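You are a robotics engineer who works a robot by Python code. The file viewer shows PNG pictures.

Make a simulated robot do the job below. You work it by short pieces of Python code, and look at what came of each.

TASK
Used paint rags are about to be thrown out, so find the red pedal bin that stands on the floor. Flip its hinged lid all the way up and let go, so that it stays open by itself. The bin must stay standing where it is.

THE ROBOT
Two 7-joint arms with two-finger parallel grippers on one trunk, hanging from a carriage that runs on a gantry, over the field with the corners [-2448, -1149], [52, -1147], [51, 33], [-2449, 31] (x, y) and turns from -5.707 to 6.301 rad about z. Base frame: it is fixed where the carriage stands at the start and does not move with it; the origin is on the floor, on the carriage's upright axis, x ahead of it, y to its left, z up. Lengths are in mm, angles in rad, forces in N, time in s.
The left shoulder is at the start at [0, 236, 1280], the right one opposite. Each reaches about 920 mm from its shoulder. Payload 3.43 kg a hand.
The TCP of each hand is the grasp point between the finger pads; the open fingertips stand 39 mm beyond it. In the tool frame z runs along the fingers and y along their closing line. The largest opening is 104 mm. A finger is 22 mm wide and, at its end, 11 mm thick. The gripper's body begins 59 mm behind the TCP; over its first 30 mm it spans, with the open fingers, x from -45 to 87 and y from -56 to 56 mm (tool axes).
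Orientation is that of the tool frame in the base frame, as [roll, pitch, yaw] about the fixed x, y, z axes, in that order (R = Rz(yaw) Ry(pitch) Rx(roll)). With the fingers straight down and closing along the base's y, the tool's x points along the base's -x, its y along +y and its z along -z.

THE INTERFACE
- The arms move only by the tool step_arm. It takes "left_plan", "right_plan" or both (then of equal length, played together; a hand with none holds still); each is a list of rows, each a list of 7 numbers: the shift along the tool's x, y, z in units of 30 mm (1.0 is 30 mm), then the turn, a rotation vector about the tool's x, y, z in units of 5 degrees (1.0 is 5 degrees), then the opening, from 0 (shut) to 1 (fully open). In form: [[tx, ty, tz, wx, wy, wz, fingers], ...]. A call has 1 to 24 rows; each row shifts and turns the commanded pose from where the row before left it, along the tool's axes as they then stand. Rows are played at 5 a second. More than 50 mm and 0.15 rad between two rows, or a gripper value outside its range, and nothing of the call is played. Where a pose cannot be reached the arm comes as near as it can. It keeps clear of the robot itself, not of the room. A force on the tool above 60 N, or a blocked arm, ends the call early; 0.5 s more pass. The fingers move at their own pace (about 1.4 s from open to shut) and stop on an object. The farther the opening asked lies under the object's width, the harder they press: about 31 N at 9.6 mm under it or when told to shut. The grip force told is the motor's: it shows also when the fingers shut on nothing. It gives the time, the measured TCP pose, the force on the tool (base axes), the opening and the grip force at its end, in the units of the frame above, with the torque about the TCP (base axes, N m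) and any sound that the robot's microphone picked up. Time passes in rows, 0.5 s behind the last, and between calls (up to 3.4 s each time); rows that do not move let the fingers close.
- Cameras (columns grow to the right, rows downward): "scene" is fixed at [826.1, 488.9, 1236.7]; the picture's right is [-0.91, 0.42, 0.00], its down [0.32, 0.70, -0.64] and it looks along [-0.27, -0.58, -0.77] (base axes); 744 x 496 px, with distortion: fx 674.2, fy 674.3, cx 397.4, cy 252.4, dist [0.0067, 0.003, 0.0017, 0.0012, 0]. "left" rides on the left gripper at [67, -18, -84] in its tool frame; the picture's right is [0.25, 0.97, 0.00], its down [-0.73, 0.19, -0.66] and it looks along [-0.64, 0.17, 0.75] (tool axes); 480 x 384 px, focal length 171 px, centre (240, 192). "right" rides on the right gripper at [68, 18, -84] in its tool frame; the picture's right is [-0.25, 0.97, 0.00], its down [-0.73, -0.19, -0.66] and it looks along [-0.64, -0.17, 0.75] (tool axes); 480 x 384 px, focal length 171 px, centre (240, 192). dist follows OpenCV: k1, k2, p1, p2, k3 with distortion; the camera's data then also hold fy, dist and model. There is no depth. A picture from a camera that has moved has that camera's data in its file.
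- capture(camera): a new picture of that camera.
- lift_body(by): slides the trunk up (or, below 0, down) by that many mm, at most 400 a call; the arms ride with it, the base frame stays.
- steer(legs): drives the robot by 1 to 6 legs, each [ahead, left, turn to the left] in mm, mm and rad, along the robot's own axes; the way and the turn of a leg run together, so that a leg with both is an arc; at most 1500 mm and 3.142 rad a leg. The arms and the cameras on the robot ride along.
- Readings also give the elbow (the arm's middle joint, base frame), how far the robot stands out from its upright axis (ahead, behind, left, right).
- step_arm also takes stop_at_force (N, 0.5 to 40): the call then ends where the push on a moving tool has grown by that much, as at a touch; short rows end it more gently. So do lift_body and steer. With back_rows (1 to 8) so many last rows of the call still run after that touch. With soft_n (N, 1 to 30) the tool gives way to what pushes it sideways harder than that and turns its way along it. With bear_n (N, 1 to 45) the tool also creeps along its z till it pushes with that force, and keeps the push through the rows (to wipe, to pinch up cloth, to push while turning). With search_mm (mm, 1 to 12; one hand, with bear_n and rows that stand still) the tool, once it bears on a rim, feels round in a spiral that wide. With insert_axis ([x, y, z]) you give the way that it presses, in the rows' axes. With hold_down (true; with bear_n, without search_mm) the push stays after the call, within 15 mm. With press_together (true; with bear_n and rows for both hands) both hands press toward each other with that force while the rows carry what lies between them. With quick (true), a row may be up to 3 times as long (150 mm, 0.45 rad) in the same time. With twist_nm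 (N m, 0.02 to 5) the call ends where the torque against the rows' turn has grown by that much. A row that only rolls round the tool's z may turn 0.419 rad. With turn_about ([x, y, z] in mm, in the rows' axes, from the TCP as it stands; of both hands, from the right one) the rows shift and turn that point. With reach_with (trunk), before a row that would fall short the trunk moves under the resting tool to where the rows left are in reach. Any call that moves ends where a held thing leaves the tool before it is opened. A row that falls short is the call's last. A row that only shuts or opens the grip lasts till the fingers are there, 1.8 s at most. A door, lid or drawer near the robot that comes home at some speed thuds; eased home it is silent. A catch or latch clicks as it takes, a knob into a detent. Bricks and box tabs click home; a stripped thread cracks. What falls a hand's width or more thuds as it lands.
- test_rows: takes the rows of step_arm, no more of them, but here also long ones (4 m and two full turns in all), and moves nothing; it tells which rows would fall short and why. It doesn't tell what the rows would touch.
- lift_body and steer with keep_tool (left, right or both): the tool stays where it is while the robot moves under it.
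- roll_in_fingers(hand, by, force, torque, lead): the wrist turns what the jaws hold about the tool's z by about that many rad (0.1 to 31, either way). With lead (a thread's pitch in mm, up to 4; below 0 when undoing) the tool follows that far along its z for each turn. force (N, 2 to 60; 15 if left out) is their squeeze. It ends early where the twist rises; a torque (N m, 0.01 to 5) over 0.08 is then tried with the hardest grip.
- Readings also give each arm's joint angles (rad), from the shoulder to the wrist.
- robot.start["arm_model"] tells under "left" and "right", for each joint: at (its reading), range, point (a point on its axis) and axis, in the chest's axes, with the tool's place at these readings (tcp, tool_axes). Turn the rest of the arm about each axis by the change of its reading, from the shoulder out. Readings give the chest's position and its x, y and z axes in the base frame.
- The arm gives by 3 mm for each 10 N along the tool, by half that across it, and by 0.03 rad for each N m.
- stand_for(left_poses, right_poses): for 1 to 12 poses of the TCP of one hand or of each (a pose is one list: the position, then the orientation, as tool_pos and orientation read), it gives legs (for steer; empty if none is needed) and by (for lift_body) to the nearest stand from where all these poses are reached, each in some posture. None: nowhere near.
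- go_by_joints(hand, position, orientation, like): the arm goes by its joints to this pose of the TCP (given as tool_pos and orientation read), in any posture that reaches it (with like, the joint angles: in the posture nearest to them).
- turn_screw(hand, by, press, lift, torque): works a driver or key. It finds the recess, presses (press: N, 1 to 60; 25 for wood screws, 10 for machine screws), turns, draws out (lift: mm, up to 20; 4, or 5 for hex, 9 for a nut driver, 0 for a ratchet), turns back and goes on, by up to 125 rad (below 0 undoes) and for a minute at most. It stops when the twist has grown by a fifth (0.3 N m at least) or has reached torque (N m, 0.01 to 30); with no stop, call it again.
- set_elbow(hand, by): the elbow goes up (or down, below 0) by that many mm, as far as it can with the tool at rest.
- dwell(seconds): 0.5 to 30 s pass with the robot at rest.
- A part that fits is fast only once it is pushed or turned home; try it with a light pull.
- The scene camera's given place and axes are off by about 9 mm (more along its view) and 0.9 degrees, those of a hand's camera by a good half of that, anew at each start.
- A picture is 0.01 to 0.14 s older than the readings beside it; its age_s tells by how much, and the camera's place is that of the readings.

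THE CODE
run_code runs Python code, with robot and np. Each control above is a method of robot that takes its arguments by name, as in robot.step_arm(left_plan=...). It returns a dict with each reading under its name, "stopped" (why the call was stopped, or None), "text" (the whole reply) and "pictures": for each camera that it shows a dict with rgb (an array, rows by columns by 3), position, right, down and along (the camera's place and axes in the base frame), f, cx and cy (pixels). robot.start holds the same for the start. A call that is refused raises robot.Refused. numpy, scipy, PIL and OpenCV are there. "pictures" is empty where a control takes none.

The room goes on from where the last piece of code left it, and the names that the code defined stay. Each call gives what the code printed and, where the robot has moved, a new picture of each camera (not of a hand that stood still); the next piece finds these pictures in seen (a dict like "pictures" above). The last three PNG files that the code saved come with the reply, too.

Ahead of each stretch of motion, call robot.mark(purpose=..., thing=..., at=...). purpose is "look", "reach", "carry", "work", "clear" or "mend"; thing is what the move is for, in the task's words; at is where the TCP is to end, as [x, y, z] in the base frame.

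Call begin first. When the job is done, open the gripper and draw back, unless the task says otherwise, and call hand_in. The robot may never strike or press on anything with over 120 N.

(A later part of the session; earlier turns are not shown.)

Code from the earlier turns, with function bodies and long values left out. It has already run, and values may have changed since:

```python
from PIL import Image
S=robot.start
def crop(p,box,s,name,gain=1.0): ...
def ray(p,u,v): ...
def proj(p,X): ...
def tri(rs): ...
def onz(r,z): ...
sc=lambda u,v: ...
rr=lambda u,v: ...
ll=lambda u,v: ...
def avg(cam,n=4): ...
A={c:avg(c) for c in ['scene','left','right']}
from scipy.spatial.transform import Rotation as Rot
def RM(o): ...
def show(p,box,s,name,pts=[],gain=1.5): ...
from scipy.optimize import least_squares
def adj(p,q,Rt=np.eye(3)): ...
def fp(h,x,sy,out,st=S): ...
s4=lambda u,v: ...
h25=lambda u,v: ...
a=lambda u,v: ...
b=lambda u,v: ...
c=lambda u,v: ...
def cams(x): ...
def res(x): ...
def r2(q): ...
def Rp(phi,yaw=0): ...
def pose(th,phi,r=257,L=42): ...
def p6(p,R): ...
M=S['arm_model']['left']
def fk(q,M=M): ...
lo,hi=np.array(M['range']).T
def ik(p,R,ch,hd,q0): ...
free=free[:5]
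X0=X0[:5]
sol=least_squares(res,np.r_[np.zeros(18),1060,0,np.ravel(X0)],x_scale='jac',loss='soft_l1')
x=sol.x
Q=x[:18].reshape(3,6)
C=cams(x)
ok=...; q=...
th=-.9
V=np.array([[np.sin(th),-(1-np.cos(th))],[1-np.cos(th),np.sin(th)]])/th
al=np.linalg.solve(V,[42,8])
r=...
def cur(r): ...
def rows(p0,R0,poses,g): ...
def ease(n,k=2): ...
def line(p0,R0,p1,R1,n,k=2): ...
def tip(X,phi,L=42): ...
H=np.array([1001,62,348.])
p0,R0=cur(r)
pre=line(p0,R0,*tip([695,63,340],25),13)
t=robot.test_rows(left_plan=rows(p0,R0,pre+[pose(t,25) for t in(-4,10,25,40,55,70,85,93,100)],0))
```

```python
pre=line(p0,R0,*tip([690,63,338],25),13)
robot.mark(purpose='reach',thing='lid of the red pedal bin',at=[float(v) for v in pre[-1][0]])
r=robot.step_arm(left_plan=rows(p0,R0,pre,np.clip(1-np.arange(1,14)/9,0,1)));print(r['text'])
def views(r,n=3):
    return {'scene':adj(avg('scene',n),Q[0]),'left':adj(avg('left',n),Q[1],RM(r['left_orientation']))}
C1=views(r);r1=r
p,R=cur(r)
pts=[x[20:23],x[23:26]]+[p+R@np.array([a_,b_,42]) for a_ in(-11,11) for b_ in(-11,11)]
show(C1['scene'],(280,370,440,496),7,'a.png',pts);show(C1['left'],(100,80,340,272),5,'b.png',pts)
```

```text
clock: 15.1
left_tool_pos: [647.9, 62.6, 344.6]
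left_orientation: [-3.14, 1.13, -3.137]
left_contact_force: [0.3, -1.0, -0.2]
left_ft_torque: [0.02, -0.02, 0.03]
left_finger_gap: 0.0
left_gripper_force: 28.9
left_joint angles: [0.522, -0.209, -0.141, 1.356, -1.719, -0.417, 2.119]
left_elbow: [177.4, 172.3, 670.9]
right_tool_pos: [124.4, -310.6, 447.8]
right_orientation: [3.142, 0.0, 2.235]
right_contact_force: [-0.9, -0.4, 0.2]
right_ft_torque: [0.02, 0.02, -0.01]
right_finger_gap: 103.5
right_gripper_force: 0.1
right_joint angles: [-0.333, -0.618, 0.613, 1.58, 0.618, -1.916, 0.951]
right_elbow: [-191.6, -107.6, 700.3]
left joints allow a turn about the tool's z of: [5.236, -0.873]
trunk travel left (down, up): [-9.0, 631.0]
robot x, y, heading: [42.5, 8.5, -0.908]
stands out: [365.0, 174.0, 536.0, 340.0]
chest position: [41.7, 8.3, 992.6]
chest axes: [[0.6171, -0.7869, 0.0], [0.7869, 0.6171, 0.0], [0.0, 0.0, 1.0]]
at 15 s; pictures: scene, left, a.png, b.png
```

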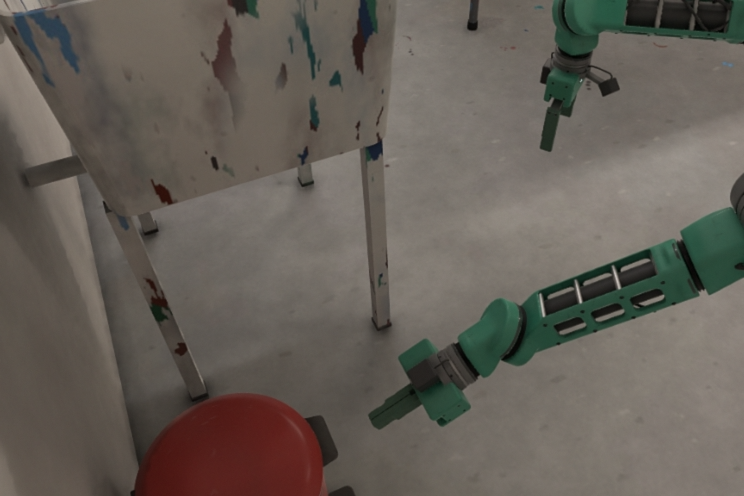

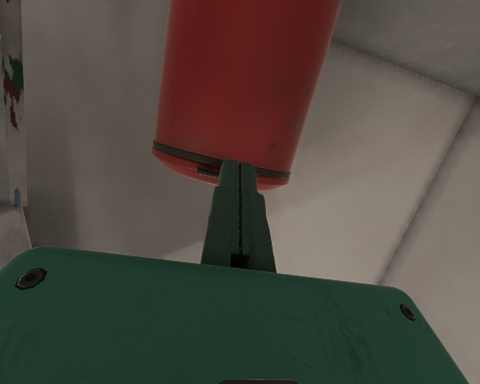

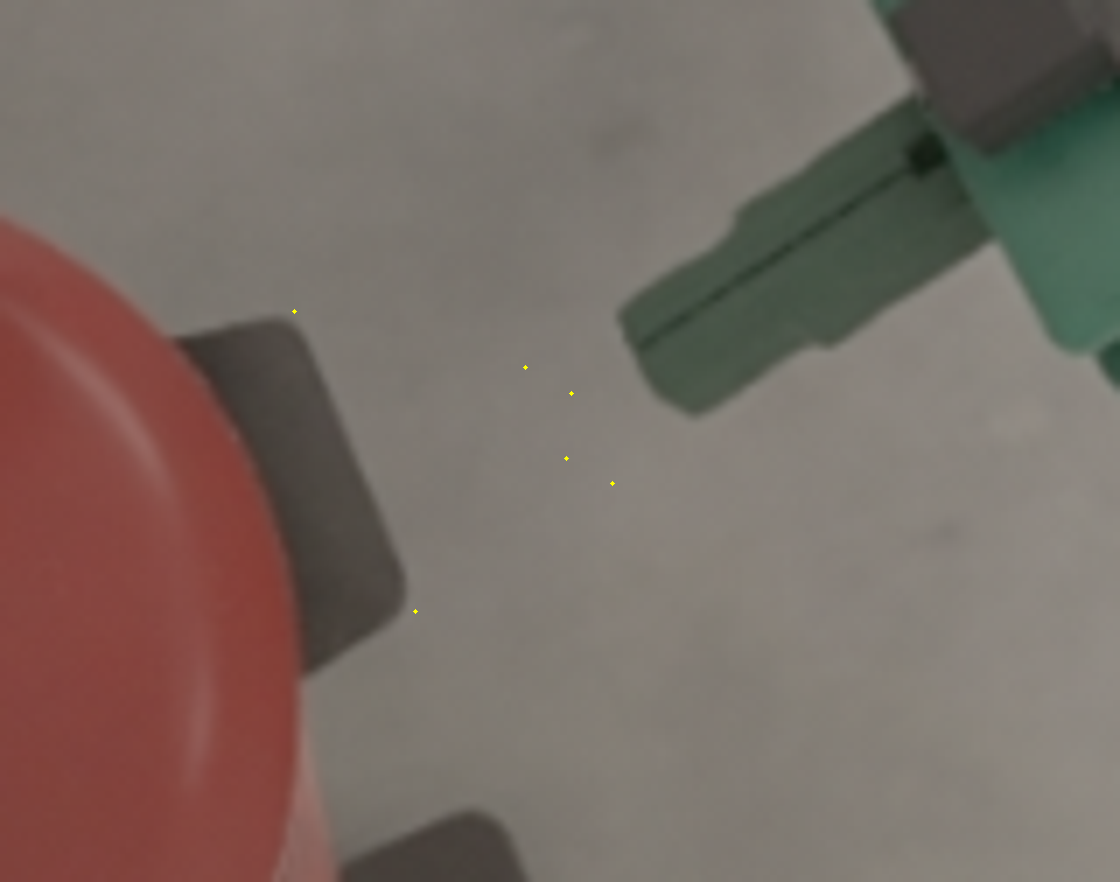

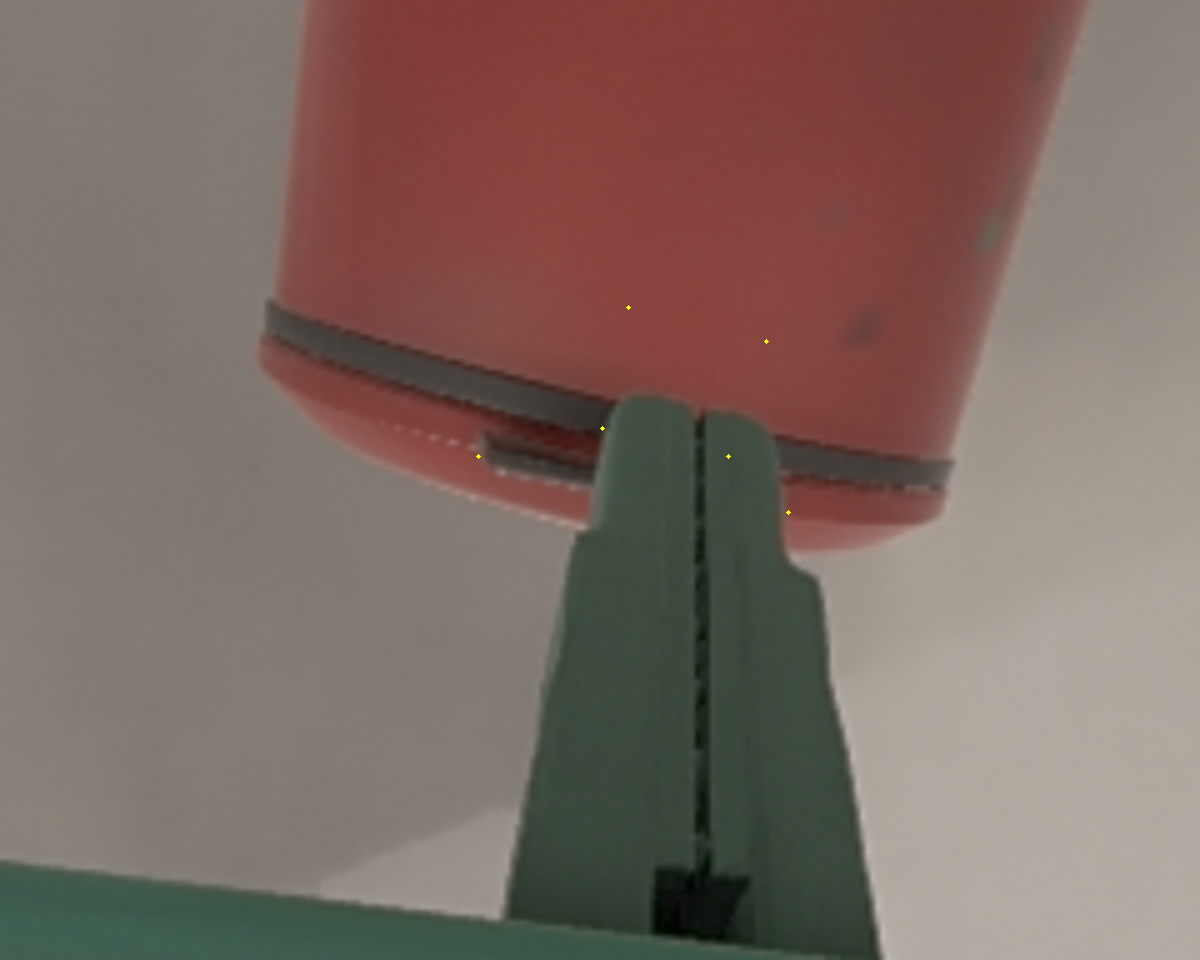

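```python
s7=lambda u,v:ray(C1['scene'],280+u/7-.5,370+v/7-.5); l5=lambda u,v:ray(C1['left'],100+u/5-.5,80+v/5-.5)
def ontool(rr_,ax,val):
    o,d=rr_;o=R.T@(o-p);d=R.T@d;return o+d*(val-o[ax])/d[ax]
print('tip top mid',ontool(s7(637,352),0,-11),'bottom',ontool(s7(695,420),0,11),'left cam',ontool(l5(700,405),0,11))
print('tab corner top',tri([s7(290,312),l5(484,468)]))
def onx(r_,xx):
    o,d=r_;return o+d*(xx-o[0])/d[0]
print('tab under',onx(l5(560,465),733),onx(l5(560,448),755),'top',onx(l5(560,480),733))
print('band',onx(l5(600,400),754),onx(l5(600,430),754),'lid top',onx(l5(585,525),765))
print('band sides',onx(l5(265,335),835),onx(l5(950,490),810))
for uv in[(290,312),(412,605),(172,340),(302,675),(270,510)]:print(onz(s7(*uv),355))
```

```text
tip top mid [-11.      0.104  19.139] bottom [11.     9.559 20.324] left cam [11.     0.145 18.052]
tab corner top (array([732.298,  29.587, 355.595]), [0.3, 0.3])
tab under [733.     45.494 351.593] [755.     44.496 351.39 ] top [733.     46.097 354.851]
band [754.     51.639 337.959] [754.     53.027 344.959] lid top [765.     54.324 371.43 ]
band sides [835.    -51.751 348.298] [810.    169.437 347.115]
[732.18  28.99 355.  ]
[732.508  97.569 355.   ]
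[756.145  24.729 355.   ]
[757.03  101.787 355.   ]
[750.843  67.455 355.   ]
at 15 s; pictures: none, as the robot has not moved
```

```python
L=19.5;H=np.array([1000,62.5,347.])
p0,R0=cur(r)
p1,R1=tip([744,63,338],25,L)
robot.mark(purpose='reach',thing='lid of the red pedal bin',at=[float(v) for v in p1])
r=robot.step_arm(left_plan=rows(p0,R0,line(p0,R0,p1,R1,5),0));print(r['left_tool_pos'],r['left_contact_force'],r['stopped'])
if not r['stopped'] and np.linalg.norm(r['left_contact_force'])<3:
    p0,R0=cur(r)
    arc=[pose(t,25,255.5,L) for t in(-.5,1,3,6,10,15,20,25,30,35,40,44,47,48)]
    robot.mark(purpose='work',thing='lid of the red pedal bin',at=[float(v) for v in arc[-1][0]])
    r=robot.step_arm(left_plan=rows(p0,R0,arc,0));print(r['text'])
C2=views(r);r2=r;p,R=cur(r)
show(C2['scene'],(60,280,400,496),3.5,'a.png');show(C2['left'],(60,0,420,280),3,'b.png')
```

```text
[722.1, 63.8, 336.4] [-0.6, 0.2, -0.8] None
clock: 19.8
left_tool_pos: [806.7, 61.0, 537.5]
left_orientation: [-3.14, 1.132, 3.137]
left_contact_force: [-0.6, 0.5, -0.7]
left_ft_torque: [-0.01, 0.01, 0.04]
left_finger_gap: 0.0
left_gripper_force: 25.1
left_joint angles: [0.674, -0.269, 0.445, 1.344, -0.361, -0.517, 0.681]
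left_elbow: [247.8, 147.0, 686.7]
right_tool_pos: [123.9, -310.6, 447.7]
right_orientation: [3.142, 0.0, 2.235]
right_contact_force: [-0.6, 0.2, 1.2]
right_ft_torque: [0.01, -0.03, 0.02]
right_finger_gap: 103.5
right_gripper_force: 0.0
right_joint angles: [-0.333, -0.618, 0.613, 1.581, 0.618, -1.916, 0.951]
right_elbow: [-191.6, -107.6, 700.3]
left joints allow a turn about the tool's z of: [3.665, -2.269]
trunk travel left (down, up): [-9.0, 631.0]
robot x, y, heading: [42.5, 8.5, -0.908]
stands out: [453.0, 174.0, 660.0, 340.0]
chest position: [41.5, 8.2, 992.6]
chest axes: [[0.6171, -0.7869, -0.0001], [0.7869, 0.6171, -0.0002], [0.0002, 0.0, 1.0]]
at 20 s; pictures: scene, left, a.png, b.png
```

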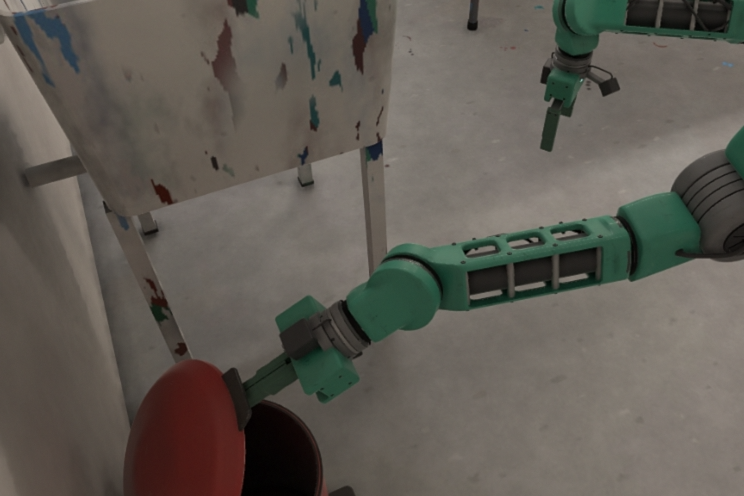

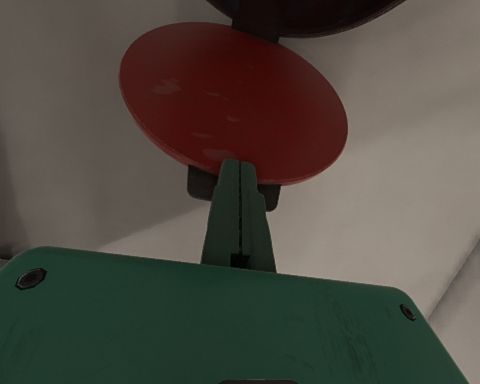

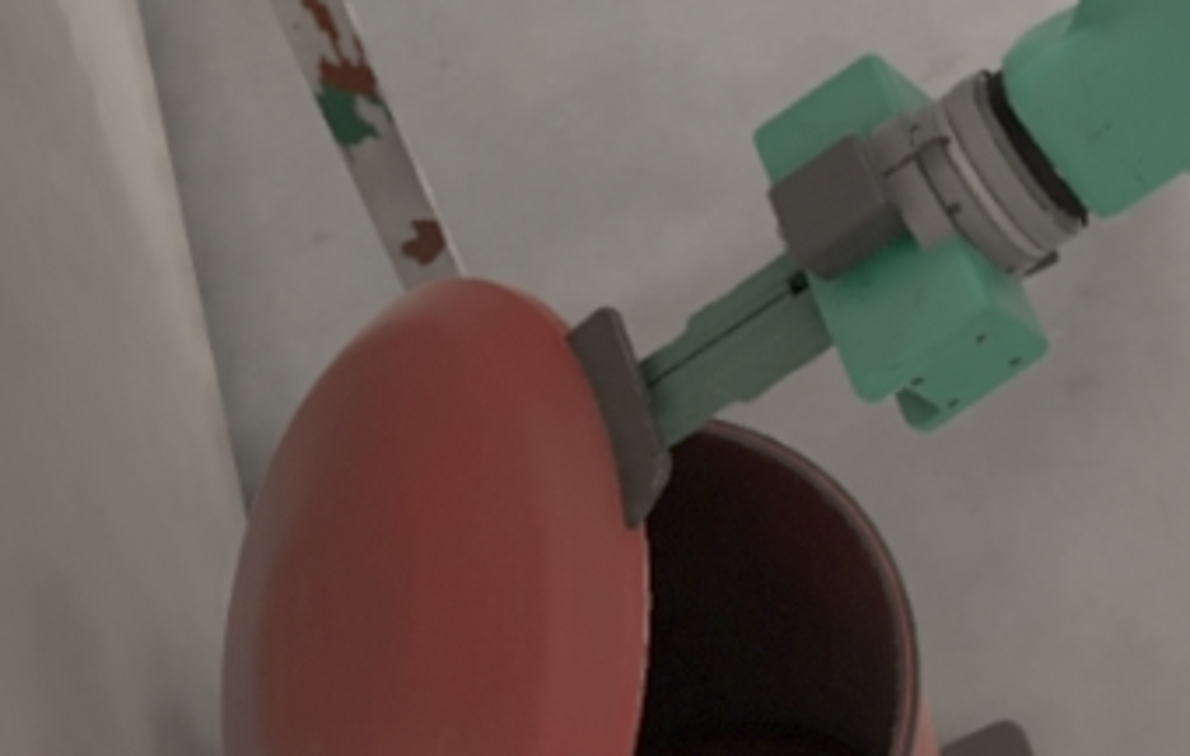

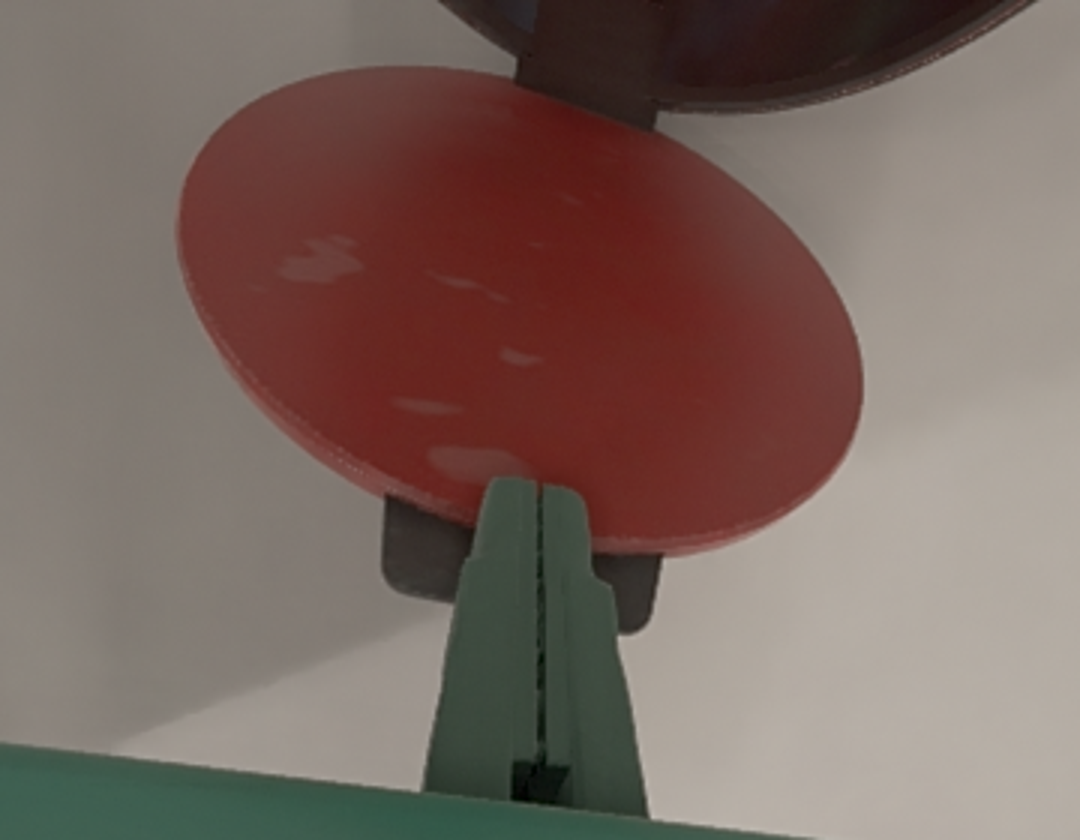

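```python
s35=lambda u,v:ray(C2['scene'],60+u/3.5-.5,280+v/3.5-.5); l3=lambda u,v:ray(C2['left'],60+u/3-.5,v/3-.5)
print(tri([s35(617,304),l3(380,590)]),tri([s35(676,465),l3(648,638)]))
edge=[(400,66),(290,85),(210,145),(179,230),(215,335),(300,437),(420,507),(660,543),(780,513),(850,440),(862,360),(820,260),(740,180),(660,134),(510,78)]
def lidres(q,rays):
    c_=q[:3];t=q[3];n=np.array([np.sin(t),0,np.cos(t)])
    return [np.linalg.norm(o+d*((c_-o)@n)/(d@n)-c_)-122 for o,d in rays]
s=least_squares(lidres,[917,62,440,.83],args=([l3(*e) for e in edge],));print(s.x,np.degrees(s.x[3]),np.round(s.fun,1))
u=np.array([-np.cos(s.x[3]),0,np.sin(s.x[3])]);print('back',s.x[:3]-122*u,'front',s.x[:3]+122*u,'tip',p+R@[-11,0,L])
```

```text
(array([821.061,  30.074, 549.678]), [0.1, 0.1]) (array([820.284,  95.661, 549.39 ]), [0.3, 0.3])
[914.573  63.416 441.771   0.837] 47.9652882029767 [ 0.6  0.5 -1.  -0.2 -0.6  1.5  1.6 -1.2 -0.8 -1.2 -0.1  1.8  1.9 -2.5
 -0.5]
back [996.262  63.416 351.156] front [832.884  63.416 532.385] tip [829.026  60.866 539.173]
at 20 s; pictures: none, as the robot has not moved
```

```python
H=np.array([998.5,62.5,350.])
p0,R0=cur(r)
arc=[pose(t,25,253.5,L) for t in(50,53,57,62,67,72,77,81,84,86.5,88)]
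fin=[pose(t,25,253.5,L) for t in np.arange(89,96.1,1)]
robot.mark(purpose='work',thing='lid of the red pedal bin',at=[float(v) for v in fin[-1][0]])
r=robot.step_arm(left_plan=rows(p0,R0,arc,0));print(r['left_tool_pos'],r['left_contact_force'],r['stopped'])
if not r['stopped'] and np.linalg.norm(r['left_contact_force'])<3:
    p0,R0=cur(r)
    r=robot.step_arm(left_plan=rows(p0,R0,fin,0),stop_at_force=2.0);print(r['text'])
C3=views(r);r3=r;p,R=cur(r)
show(C3['scene'],(0,260,400,496),3,'a.png');show(C3['left'],(0,0,480,290),2.5,'b.png')
```

```text
[969.1, 63.3, 601.4] [-0.2, 0.8, 0.5] None
clock: 24.6
left_tool_pos: [995.0, 61.6, 602.3]
left_orientation: [3.126, 1.139, 3.122]
left_contact_force: [-0.7, 0.9, 1.3]
left_ft_torque: [-0.04, 0.02, 0.0]
left_finger_gap: 0.0
left_gripper_force: 27.9
left_joint angles: [0.747, 0.443, 0.312, 0.747, -0.26, -0.459, 0.524]
left_elbow: [431.2, 120.1, 754.6]
right_tool_pos: [124.1, -310.6, 447.7]
right_orientation: [3.142, 0.0, 2.235]
right_contact_force: [-0.3, -0.2, 0.2]
right_ft_torque: [-0.01, 0.0, -0.02]
right_finger_gap: 103.5
right_gripper_force: 0.0
right_joint angles: [-0.333, -0.618, 0.613, 1.581, 0.618, -1.916, 0.951]
right_elbow: [-191.6, -107.6, 700.3]
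left joints allow a turn about the tool's z of: [3.84, -2.443]
trunk travel left (down, up): [-6.0, 634.0]
robot x, y, heading: [42.6, 8.5, -0.908]
stands out: [569.0, 174.0, 808.0, 340.0]
chest position: [41.6, 8.3, 992.5]
chest axes: [[0.6171, -0.7869, -0.0001], [0.7869, 0.6171, -0.0001], [0.0001, 0.0, 1.0]]
stopped in row 8 (left hand): the force on the tool changed by as much as was asked; the commanded pose now lies on the row's line, as far along as the tool got
at 25 s; pictures: scene, left, a.png, b.png
```

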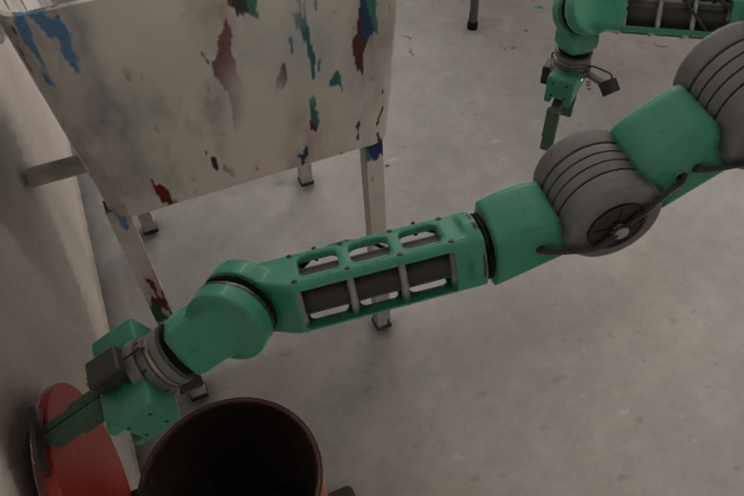

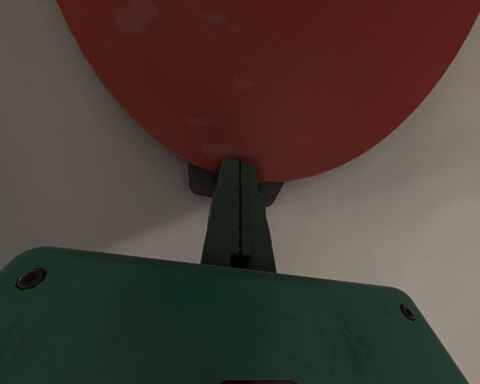

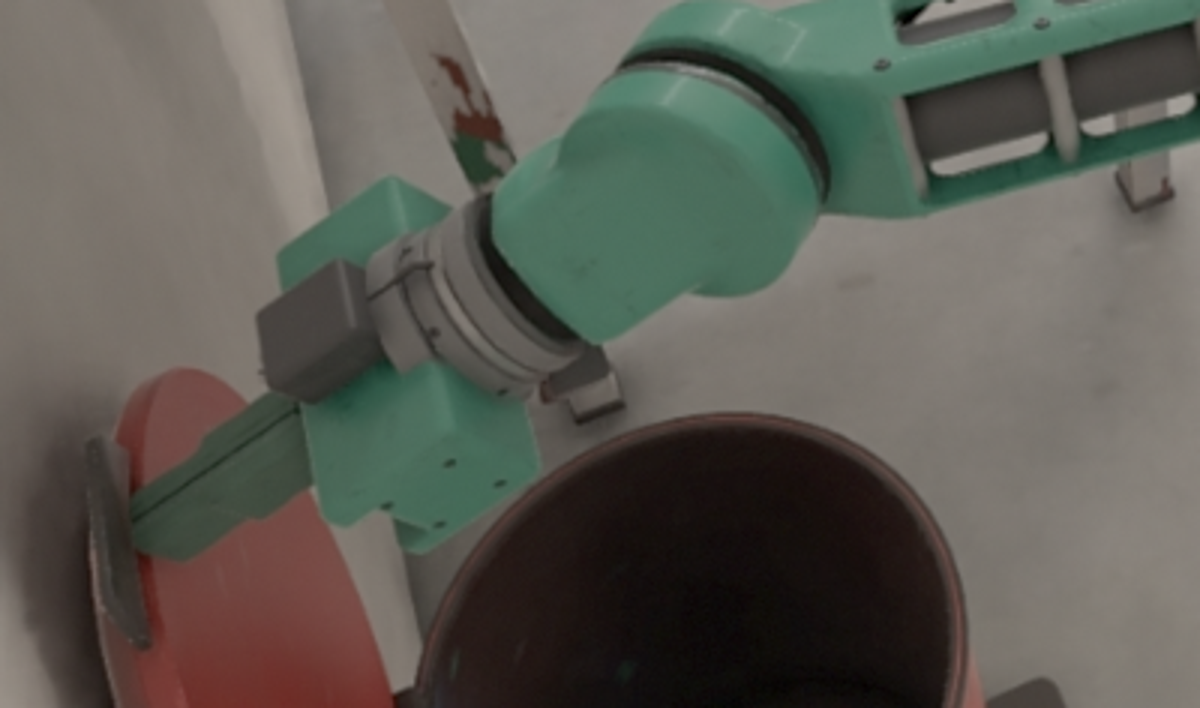

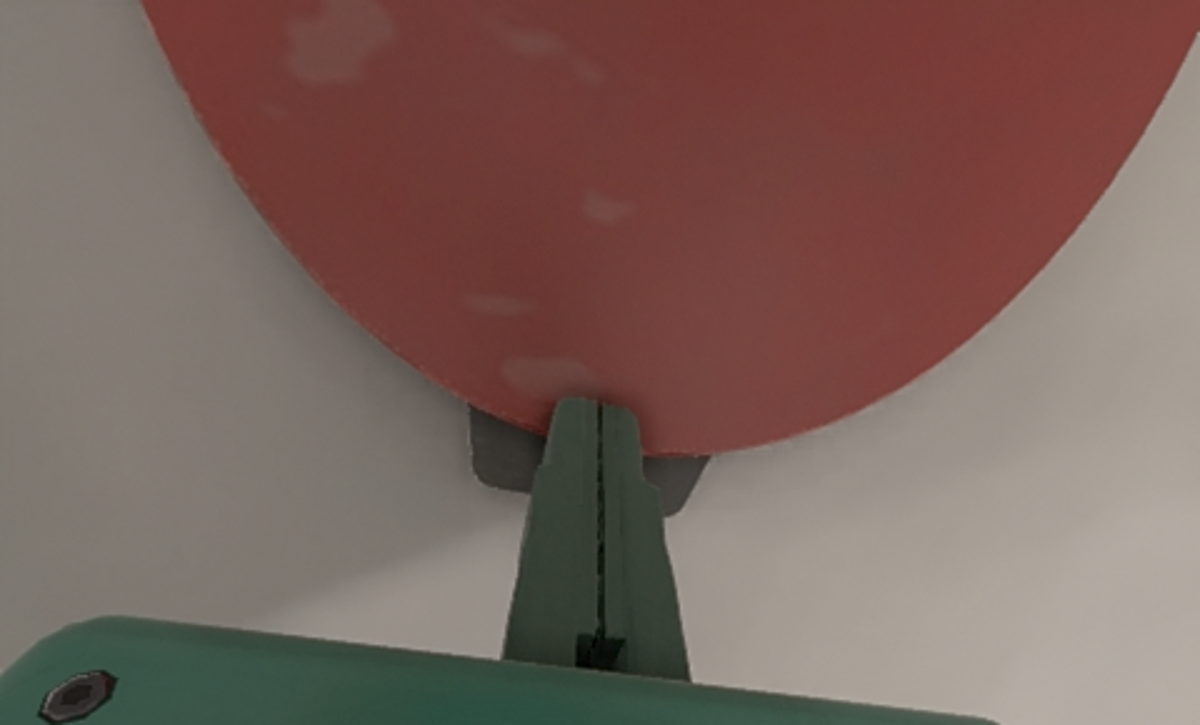

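```python
s3=lambda u,v:ray(C3['scene'],u/3-.5,260+v/3-.5); l25=lambda u,v:ray(C3['left'],u/2.5-.5,v/2.5-.5)
print(tri([s3(100,433),l25(473,484)]),tri([s3(141,640),l25(676,519)]),'tip',p+R@[-11,0,L])
rays=[l25(*e) for e in[(141,0),(200,120),(300,260),(400,357),(470,403),(660,453),(800,433),(950,358),(1100,195),(1199,32)]]+[s3(*e) for e in[(185,368),(245,402),(320,515),(360,610),(390,695),(150,410)]]
s=least_squares(lidres,[1005,62,470,1.65],args=(rays,));print(s.x,np.degrees(s.x[3]),np.round(s.fun,1))
F=[robot.capture(camera='left').get('left_contact_force') for i in range(12)];print(F)
show(C3['scene'],(0,370,160,496),7,'a.png',gain=2)
d=np.abs(C3['scene']['rgb']-C2['scene']['rgb'])[380:,200:400]*4
Image.fromarray(np.clip(d,0,255).astype(np.uint8)).resize((1000,580)).save('b.png')
```

```text
(array([1020.28 ,   31.254,  617.209]), [0.8, 0.8]) (array([1018.761,  102.019,  612.801]), [6.1, 6.1]) tip [1017.313   61.467  604.131]
[1007.524   64.196  475.278    1.635] 93.66026405350841 [-2.3 -1.7 -1.3 -0.2  0.3 -0.2 -0.2  1.  -0.7  0.3  2.   2.   1.5 -1.9
  0.2  1.3]
[None, None, None, None, None, None, None, None, None, None, None, None]
at 25 s; pictures: a.png, b.png
```

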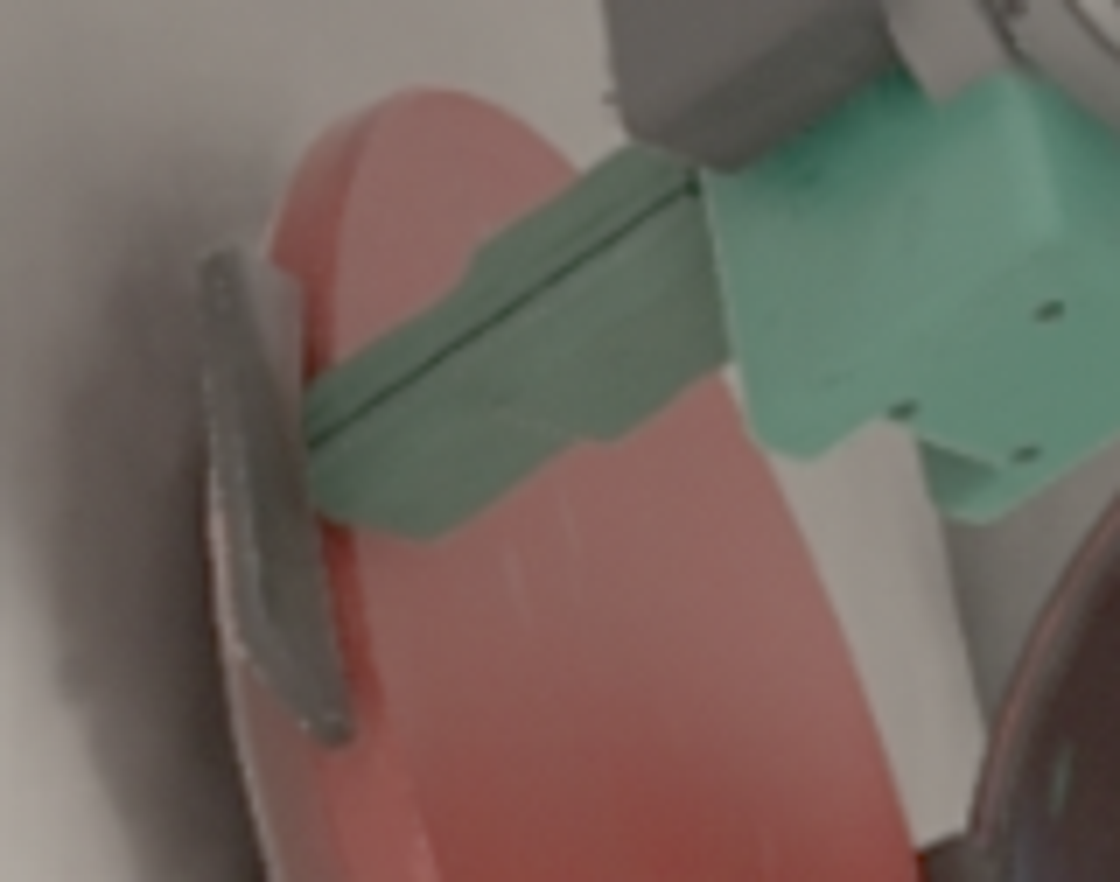

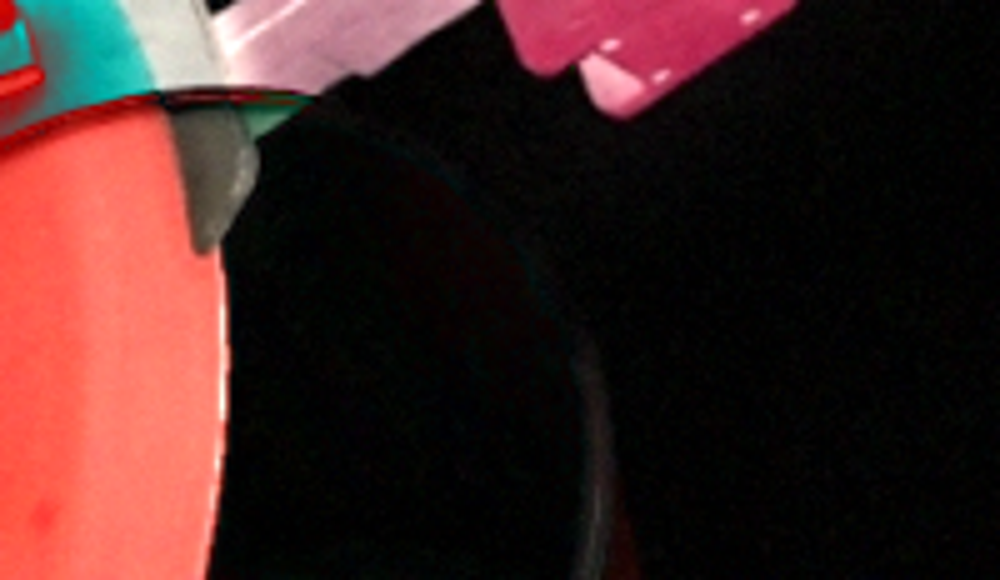

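```python
d=robot.dwell(seconds=1.0);print(d['left_contact_force'],d['left_ft_torque'],d['left_tool_pos'])
# upper bound of the dome's profile from the shut lid's outline in the hand picture
prof={}
for uv in[(262,368),(300,408),(350,443),(420,478),(500,505),(585,525),(800,550),(870,542),(930,520)]:
    o,dd=l5(*uv)
    for t in np.arange(150,500,1.):
        X=o+dd*t;rad=int(round(np.linalg.norm(X[:2]-[875,62.5])/10)*10)
        if rad<=120: prof[rad]=min(prof.get(rad,999),X[2]-347)
print({k:round(v,1) for k,v in sorted(prof.items())})
print('wall at bracket / floor',[onz(ray(C3['scene'],*uv),0).round() for uv in[(138,470),(108,325),(96,262)]])
```

```text
[-1.8, 0.1, 3.1] [0.01, -0.22, 0.0] [994.3, 62.0, 600.1]
{0: np.float64(50.7), 10: np.float64(47.6), 20: np.float64(45.3), 30: np.float64(42.7), 40: np.float64(40.4), 50: np.float64(37.8), 60: np.float64(35.4), 70: np.float64(33.1), 80: np.float64(30.8), 90: np.float64(28.0), 100: np.float64(23.5), 110: np.float64(17.1), 120: np.float64(7.6)}
wall at bracket / floor [array([1051., -192.,    0.]), array([1048., -554.,    0.]), array([1044., -752.,    0.])]
at 26 s; pictures: scene
```

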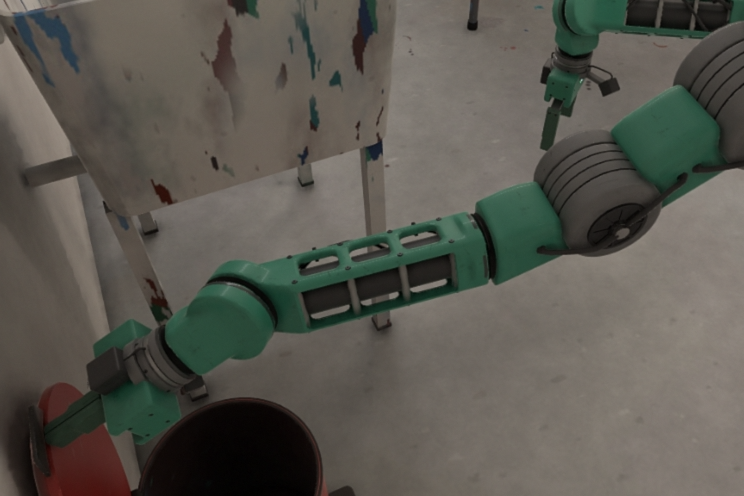

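```python
p0,R0=cur(d)
p1=p0+np.array([-270,10,70])
robot.mark(purpose='clear',thing='lid of the red pedal bin',at=[float(v) for v in p1])
r=robot.step_arm(left_plan=rows(p0,R0,line(p0,R0,p1,R0,11,3),[0,0,0,.2,.4,.6,.8,1,1,1,1]));print(r['text'])
C4=views(r)
r=robot.dwell(seconds=2.0)
C5=views(r)
show(C5['scene'],(0,260,400,496),3,'a.png');show(C5['left'],(0,0,480,290),2.5,'b.png')
Image.fromarray(np.clip(np.vstack([np.abs(C5['scene']['rgb']-C3['scene']['rgb'])[360:,:400],np.abs(C5['scene']['rgb']-C4['scene']['rgb'])[360:,:400],np.abs(C5['scene']['rgb']-A['scene']['rgb'])[360:,:400]])*4,0,255).astype(np.uint8)).resize((1000,1020)).save('c.png')
```

```text
clock: 28.3
left_tool_pos: [724.1, 69.9, 671.2]
left_orientation: [3.129, 1.134, 3.129]
left_contact_force: [0.0, 0.1, 0.9]
left_ft_torque: [0.0, 0.02, -0.01]
left_finger_gap: 104.2
left_gripper_force: 0.0
left_joint angles: [0.637, -0.668, 0.688, 1.803, -0.138, -0.859, 0.609]
left_elbow: [169.2, 168.3, 703.8]
right_tool_pos: [124.4, -310.6, 447.7]
right_orientation: [3.142, 0.0, 2.235]
right_contact_force: [0.3, -0.3, -0.7]
right_ft_torque: [0.01, 0.01, 0.0]
right_finger_gap: 103.5
right_gripper_force: 0.0
right_joint angles: [-0.333, -0.618, 0.613, 1.581, 0.618, -1.916, 0.951]
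right_elbow: [-191.6, -107.6, 700.3]
left joints allow a turn about the tool's z of: [3.491, -2.269]
trunk travel left (down, up): [-6.0, 634.0]
robot x, y, heading: [42.5, 8.5, -0.908]
stands out: [447.0, 174.0, 646.0, 339.0]
chest position: [41.9, 8.2, 992.6]
chest axes: [[0.6171, -0.7869, 0.0001], [0.7869, 0.6171, 0.0001], [-0.0001, 0.0, 1.0]]
at 30 s; pictures: scene, left, a.png, b.png, c.png
```

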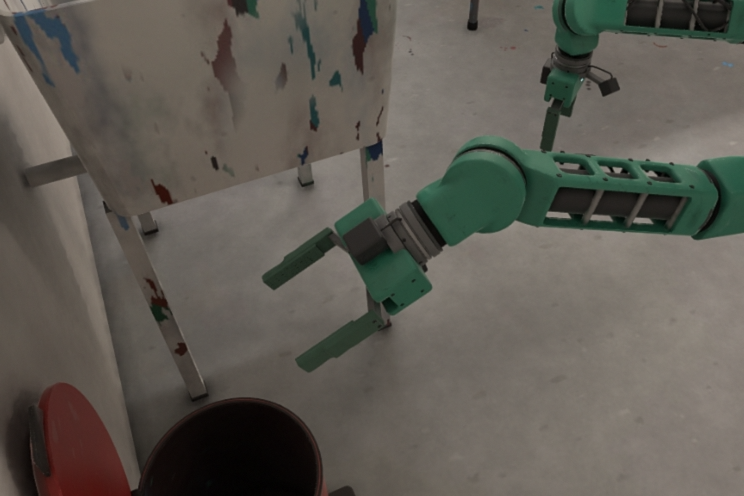

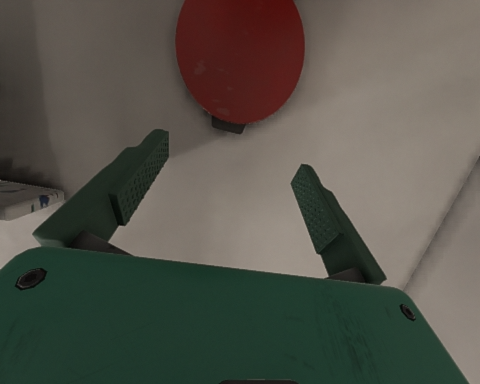

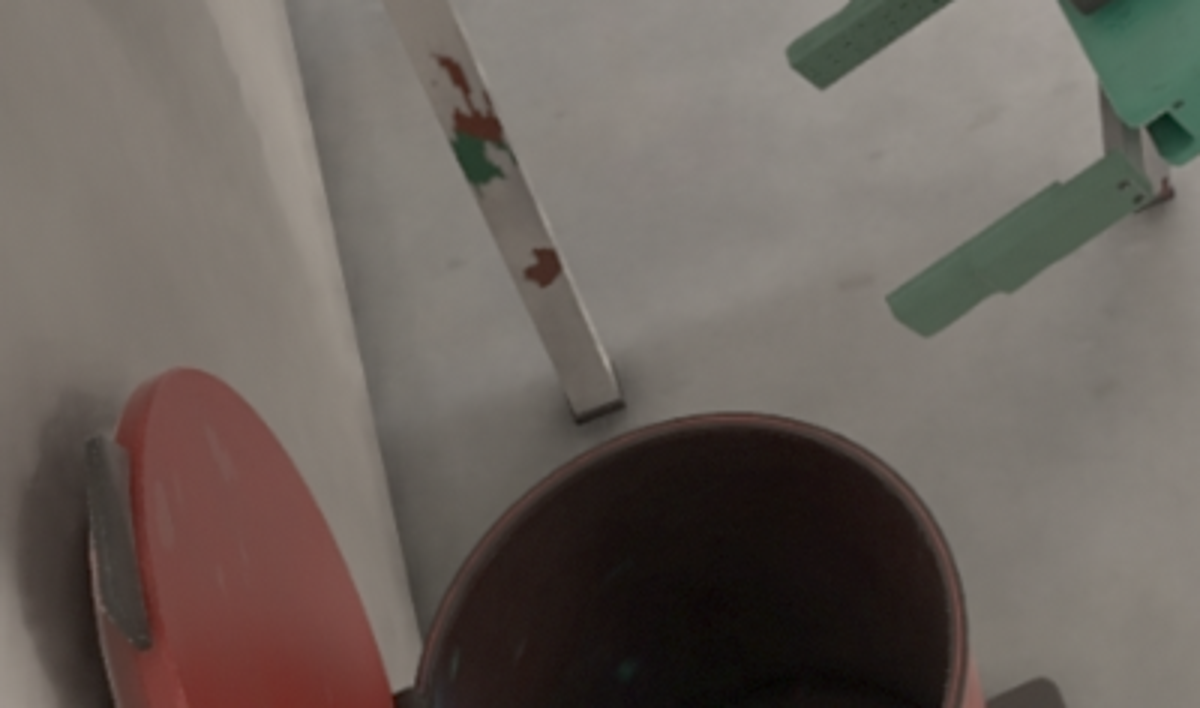

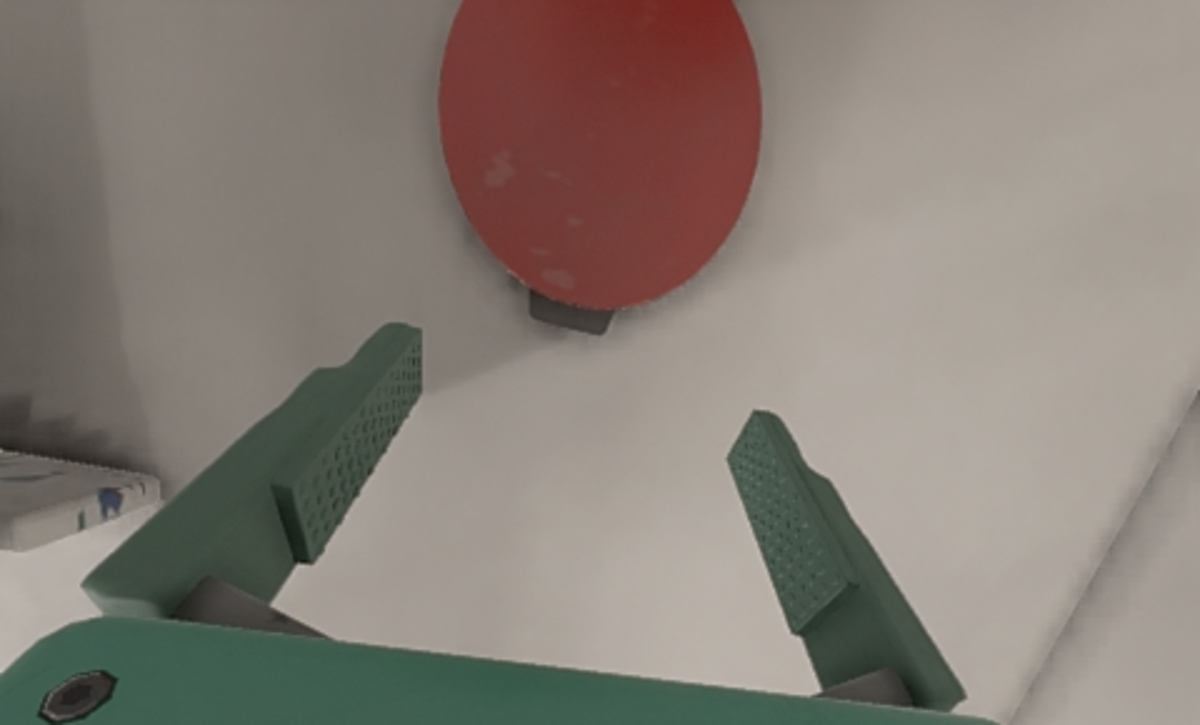

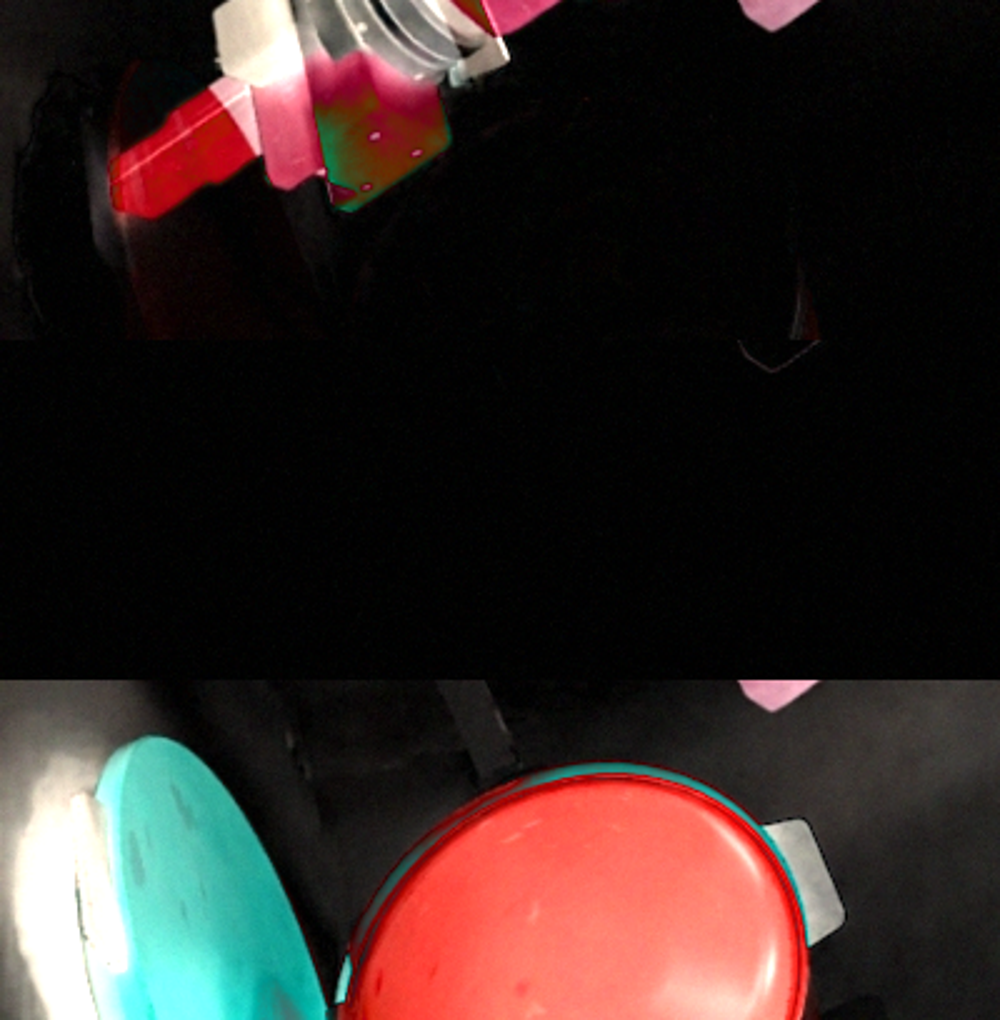

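Request:
hand_in()

```text
Handed in.
```

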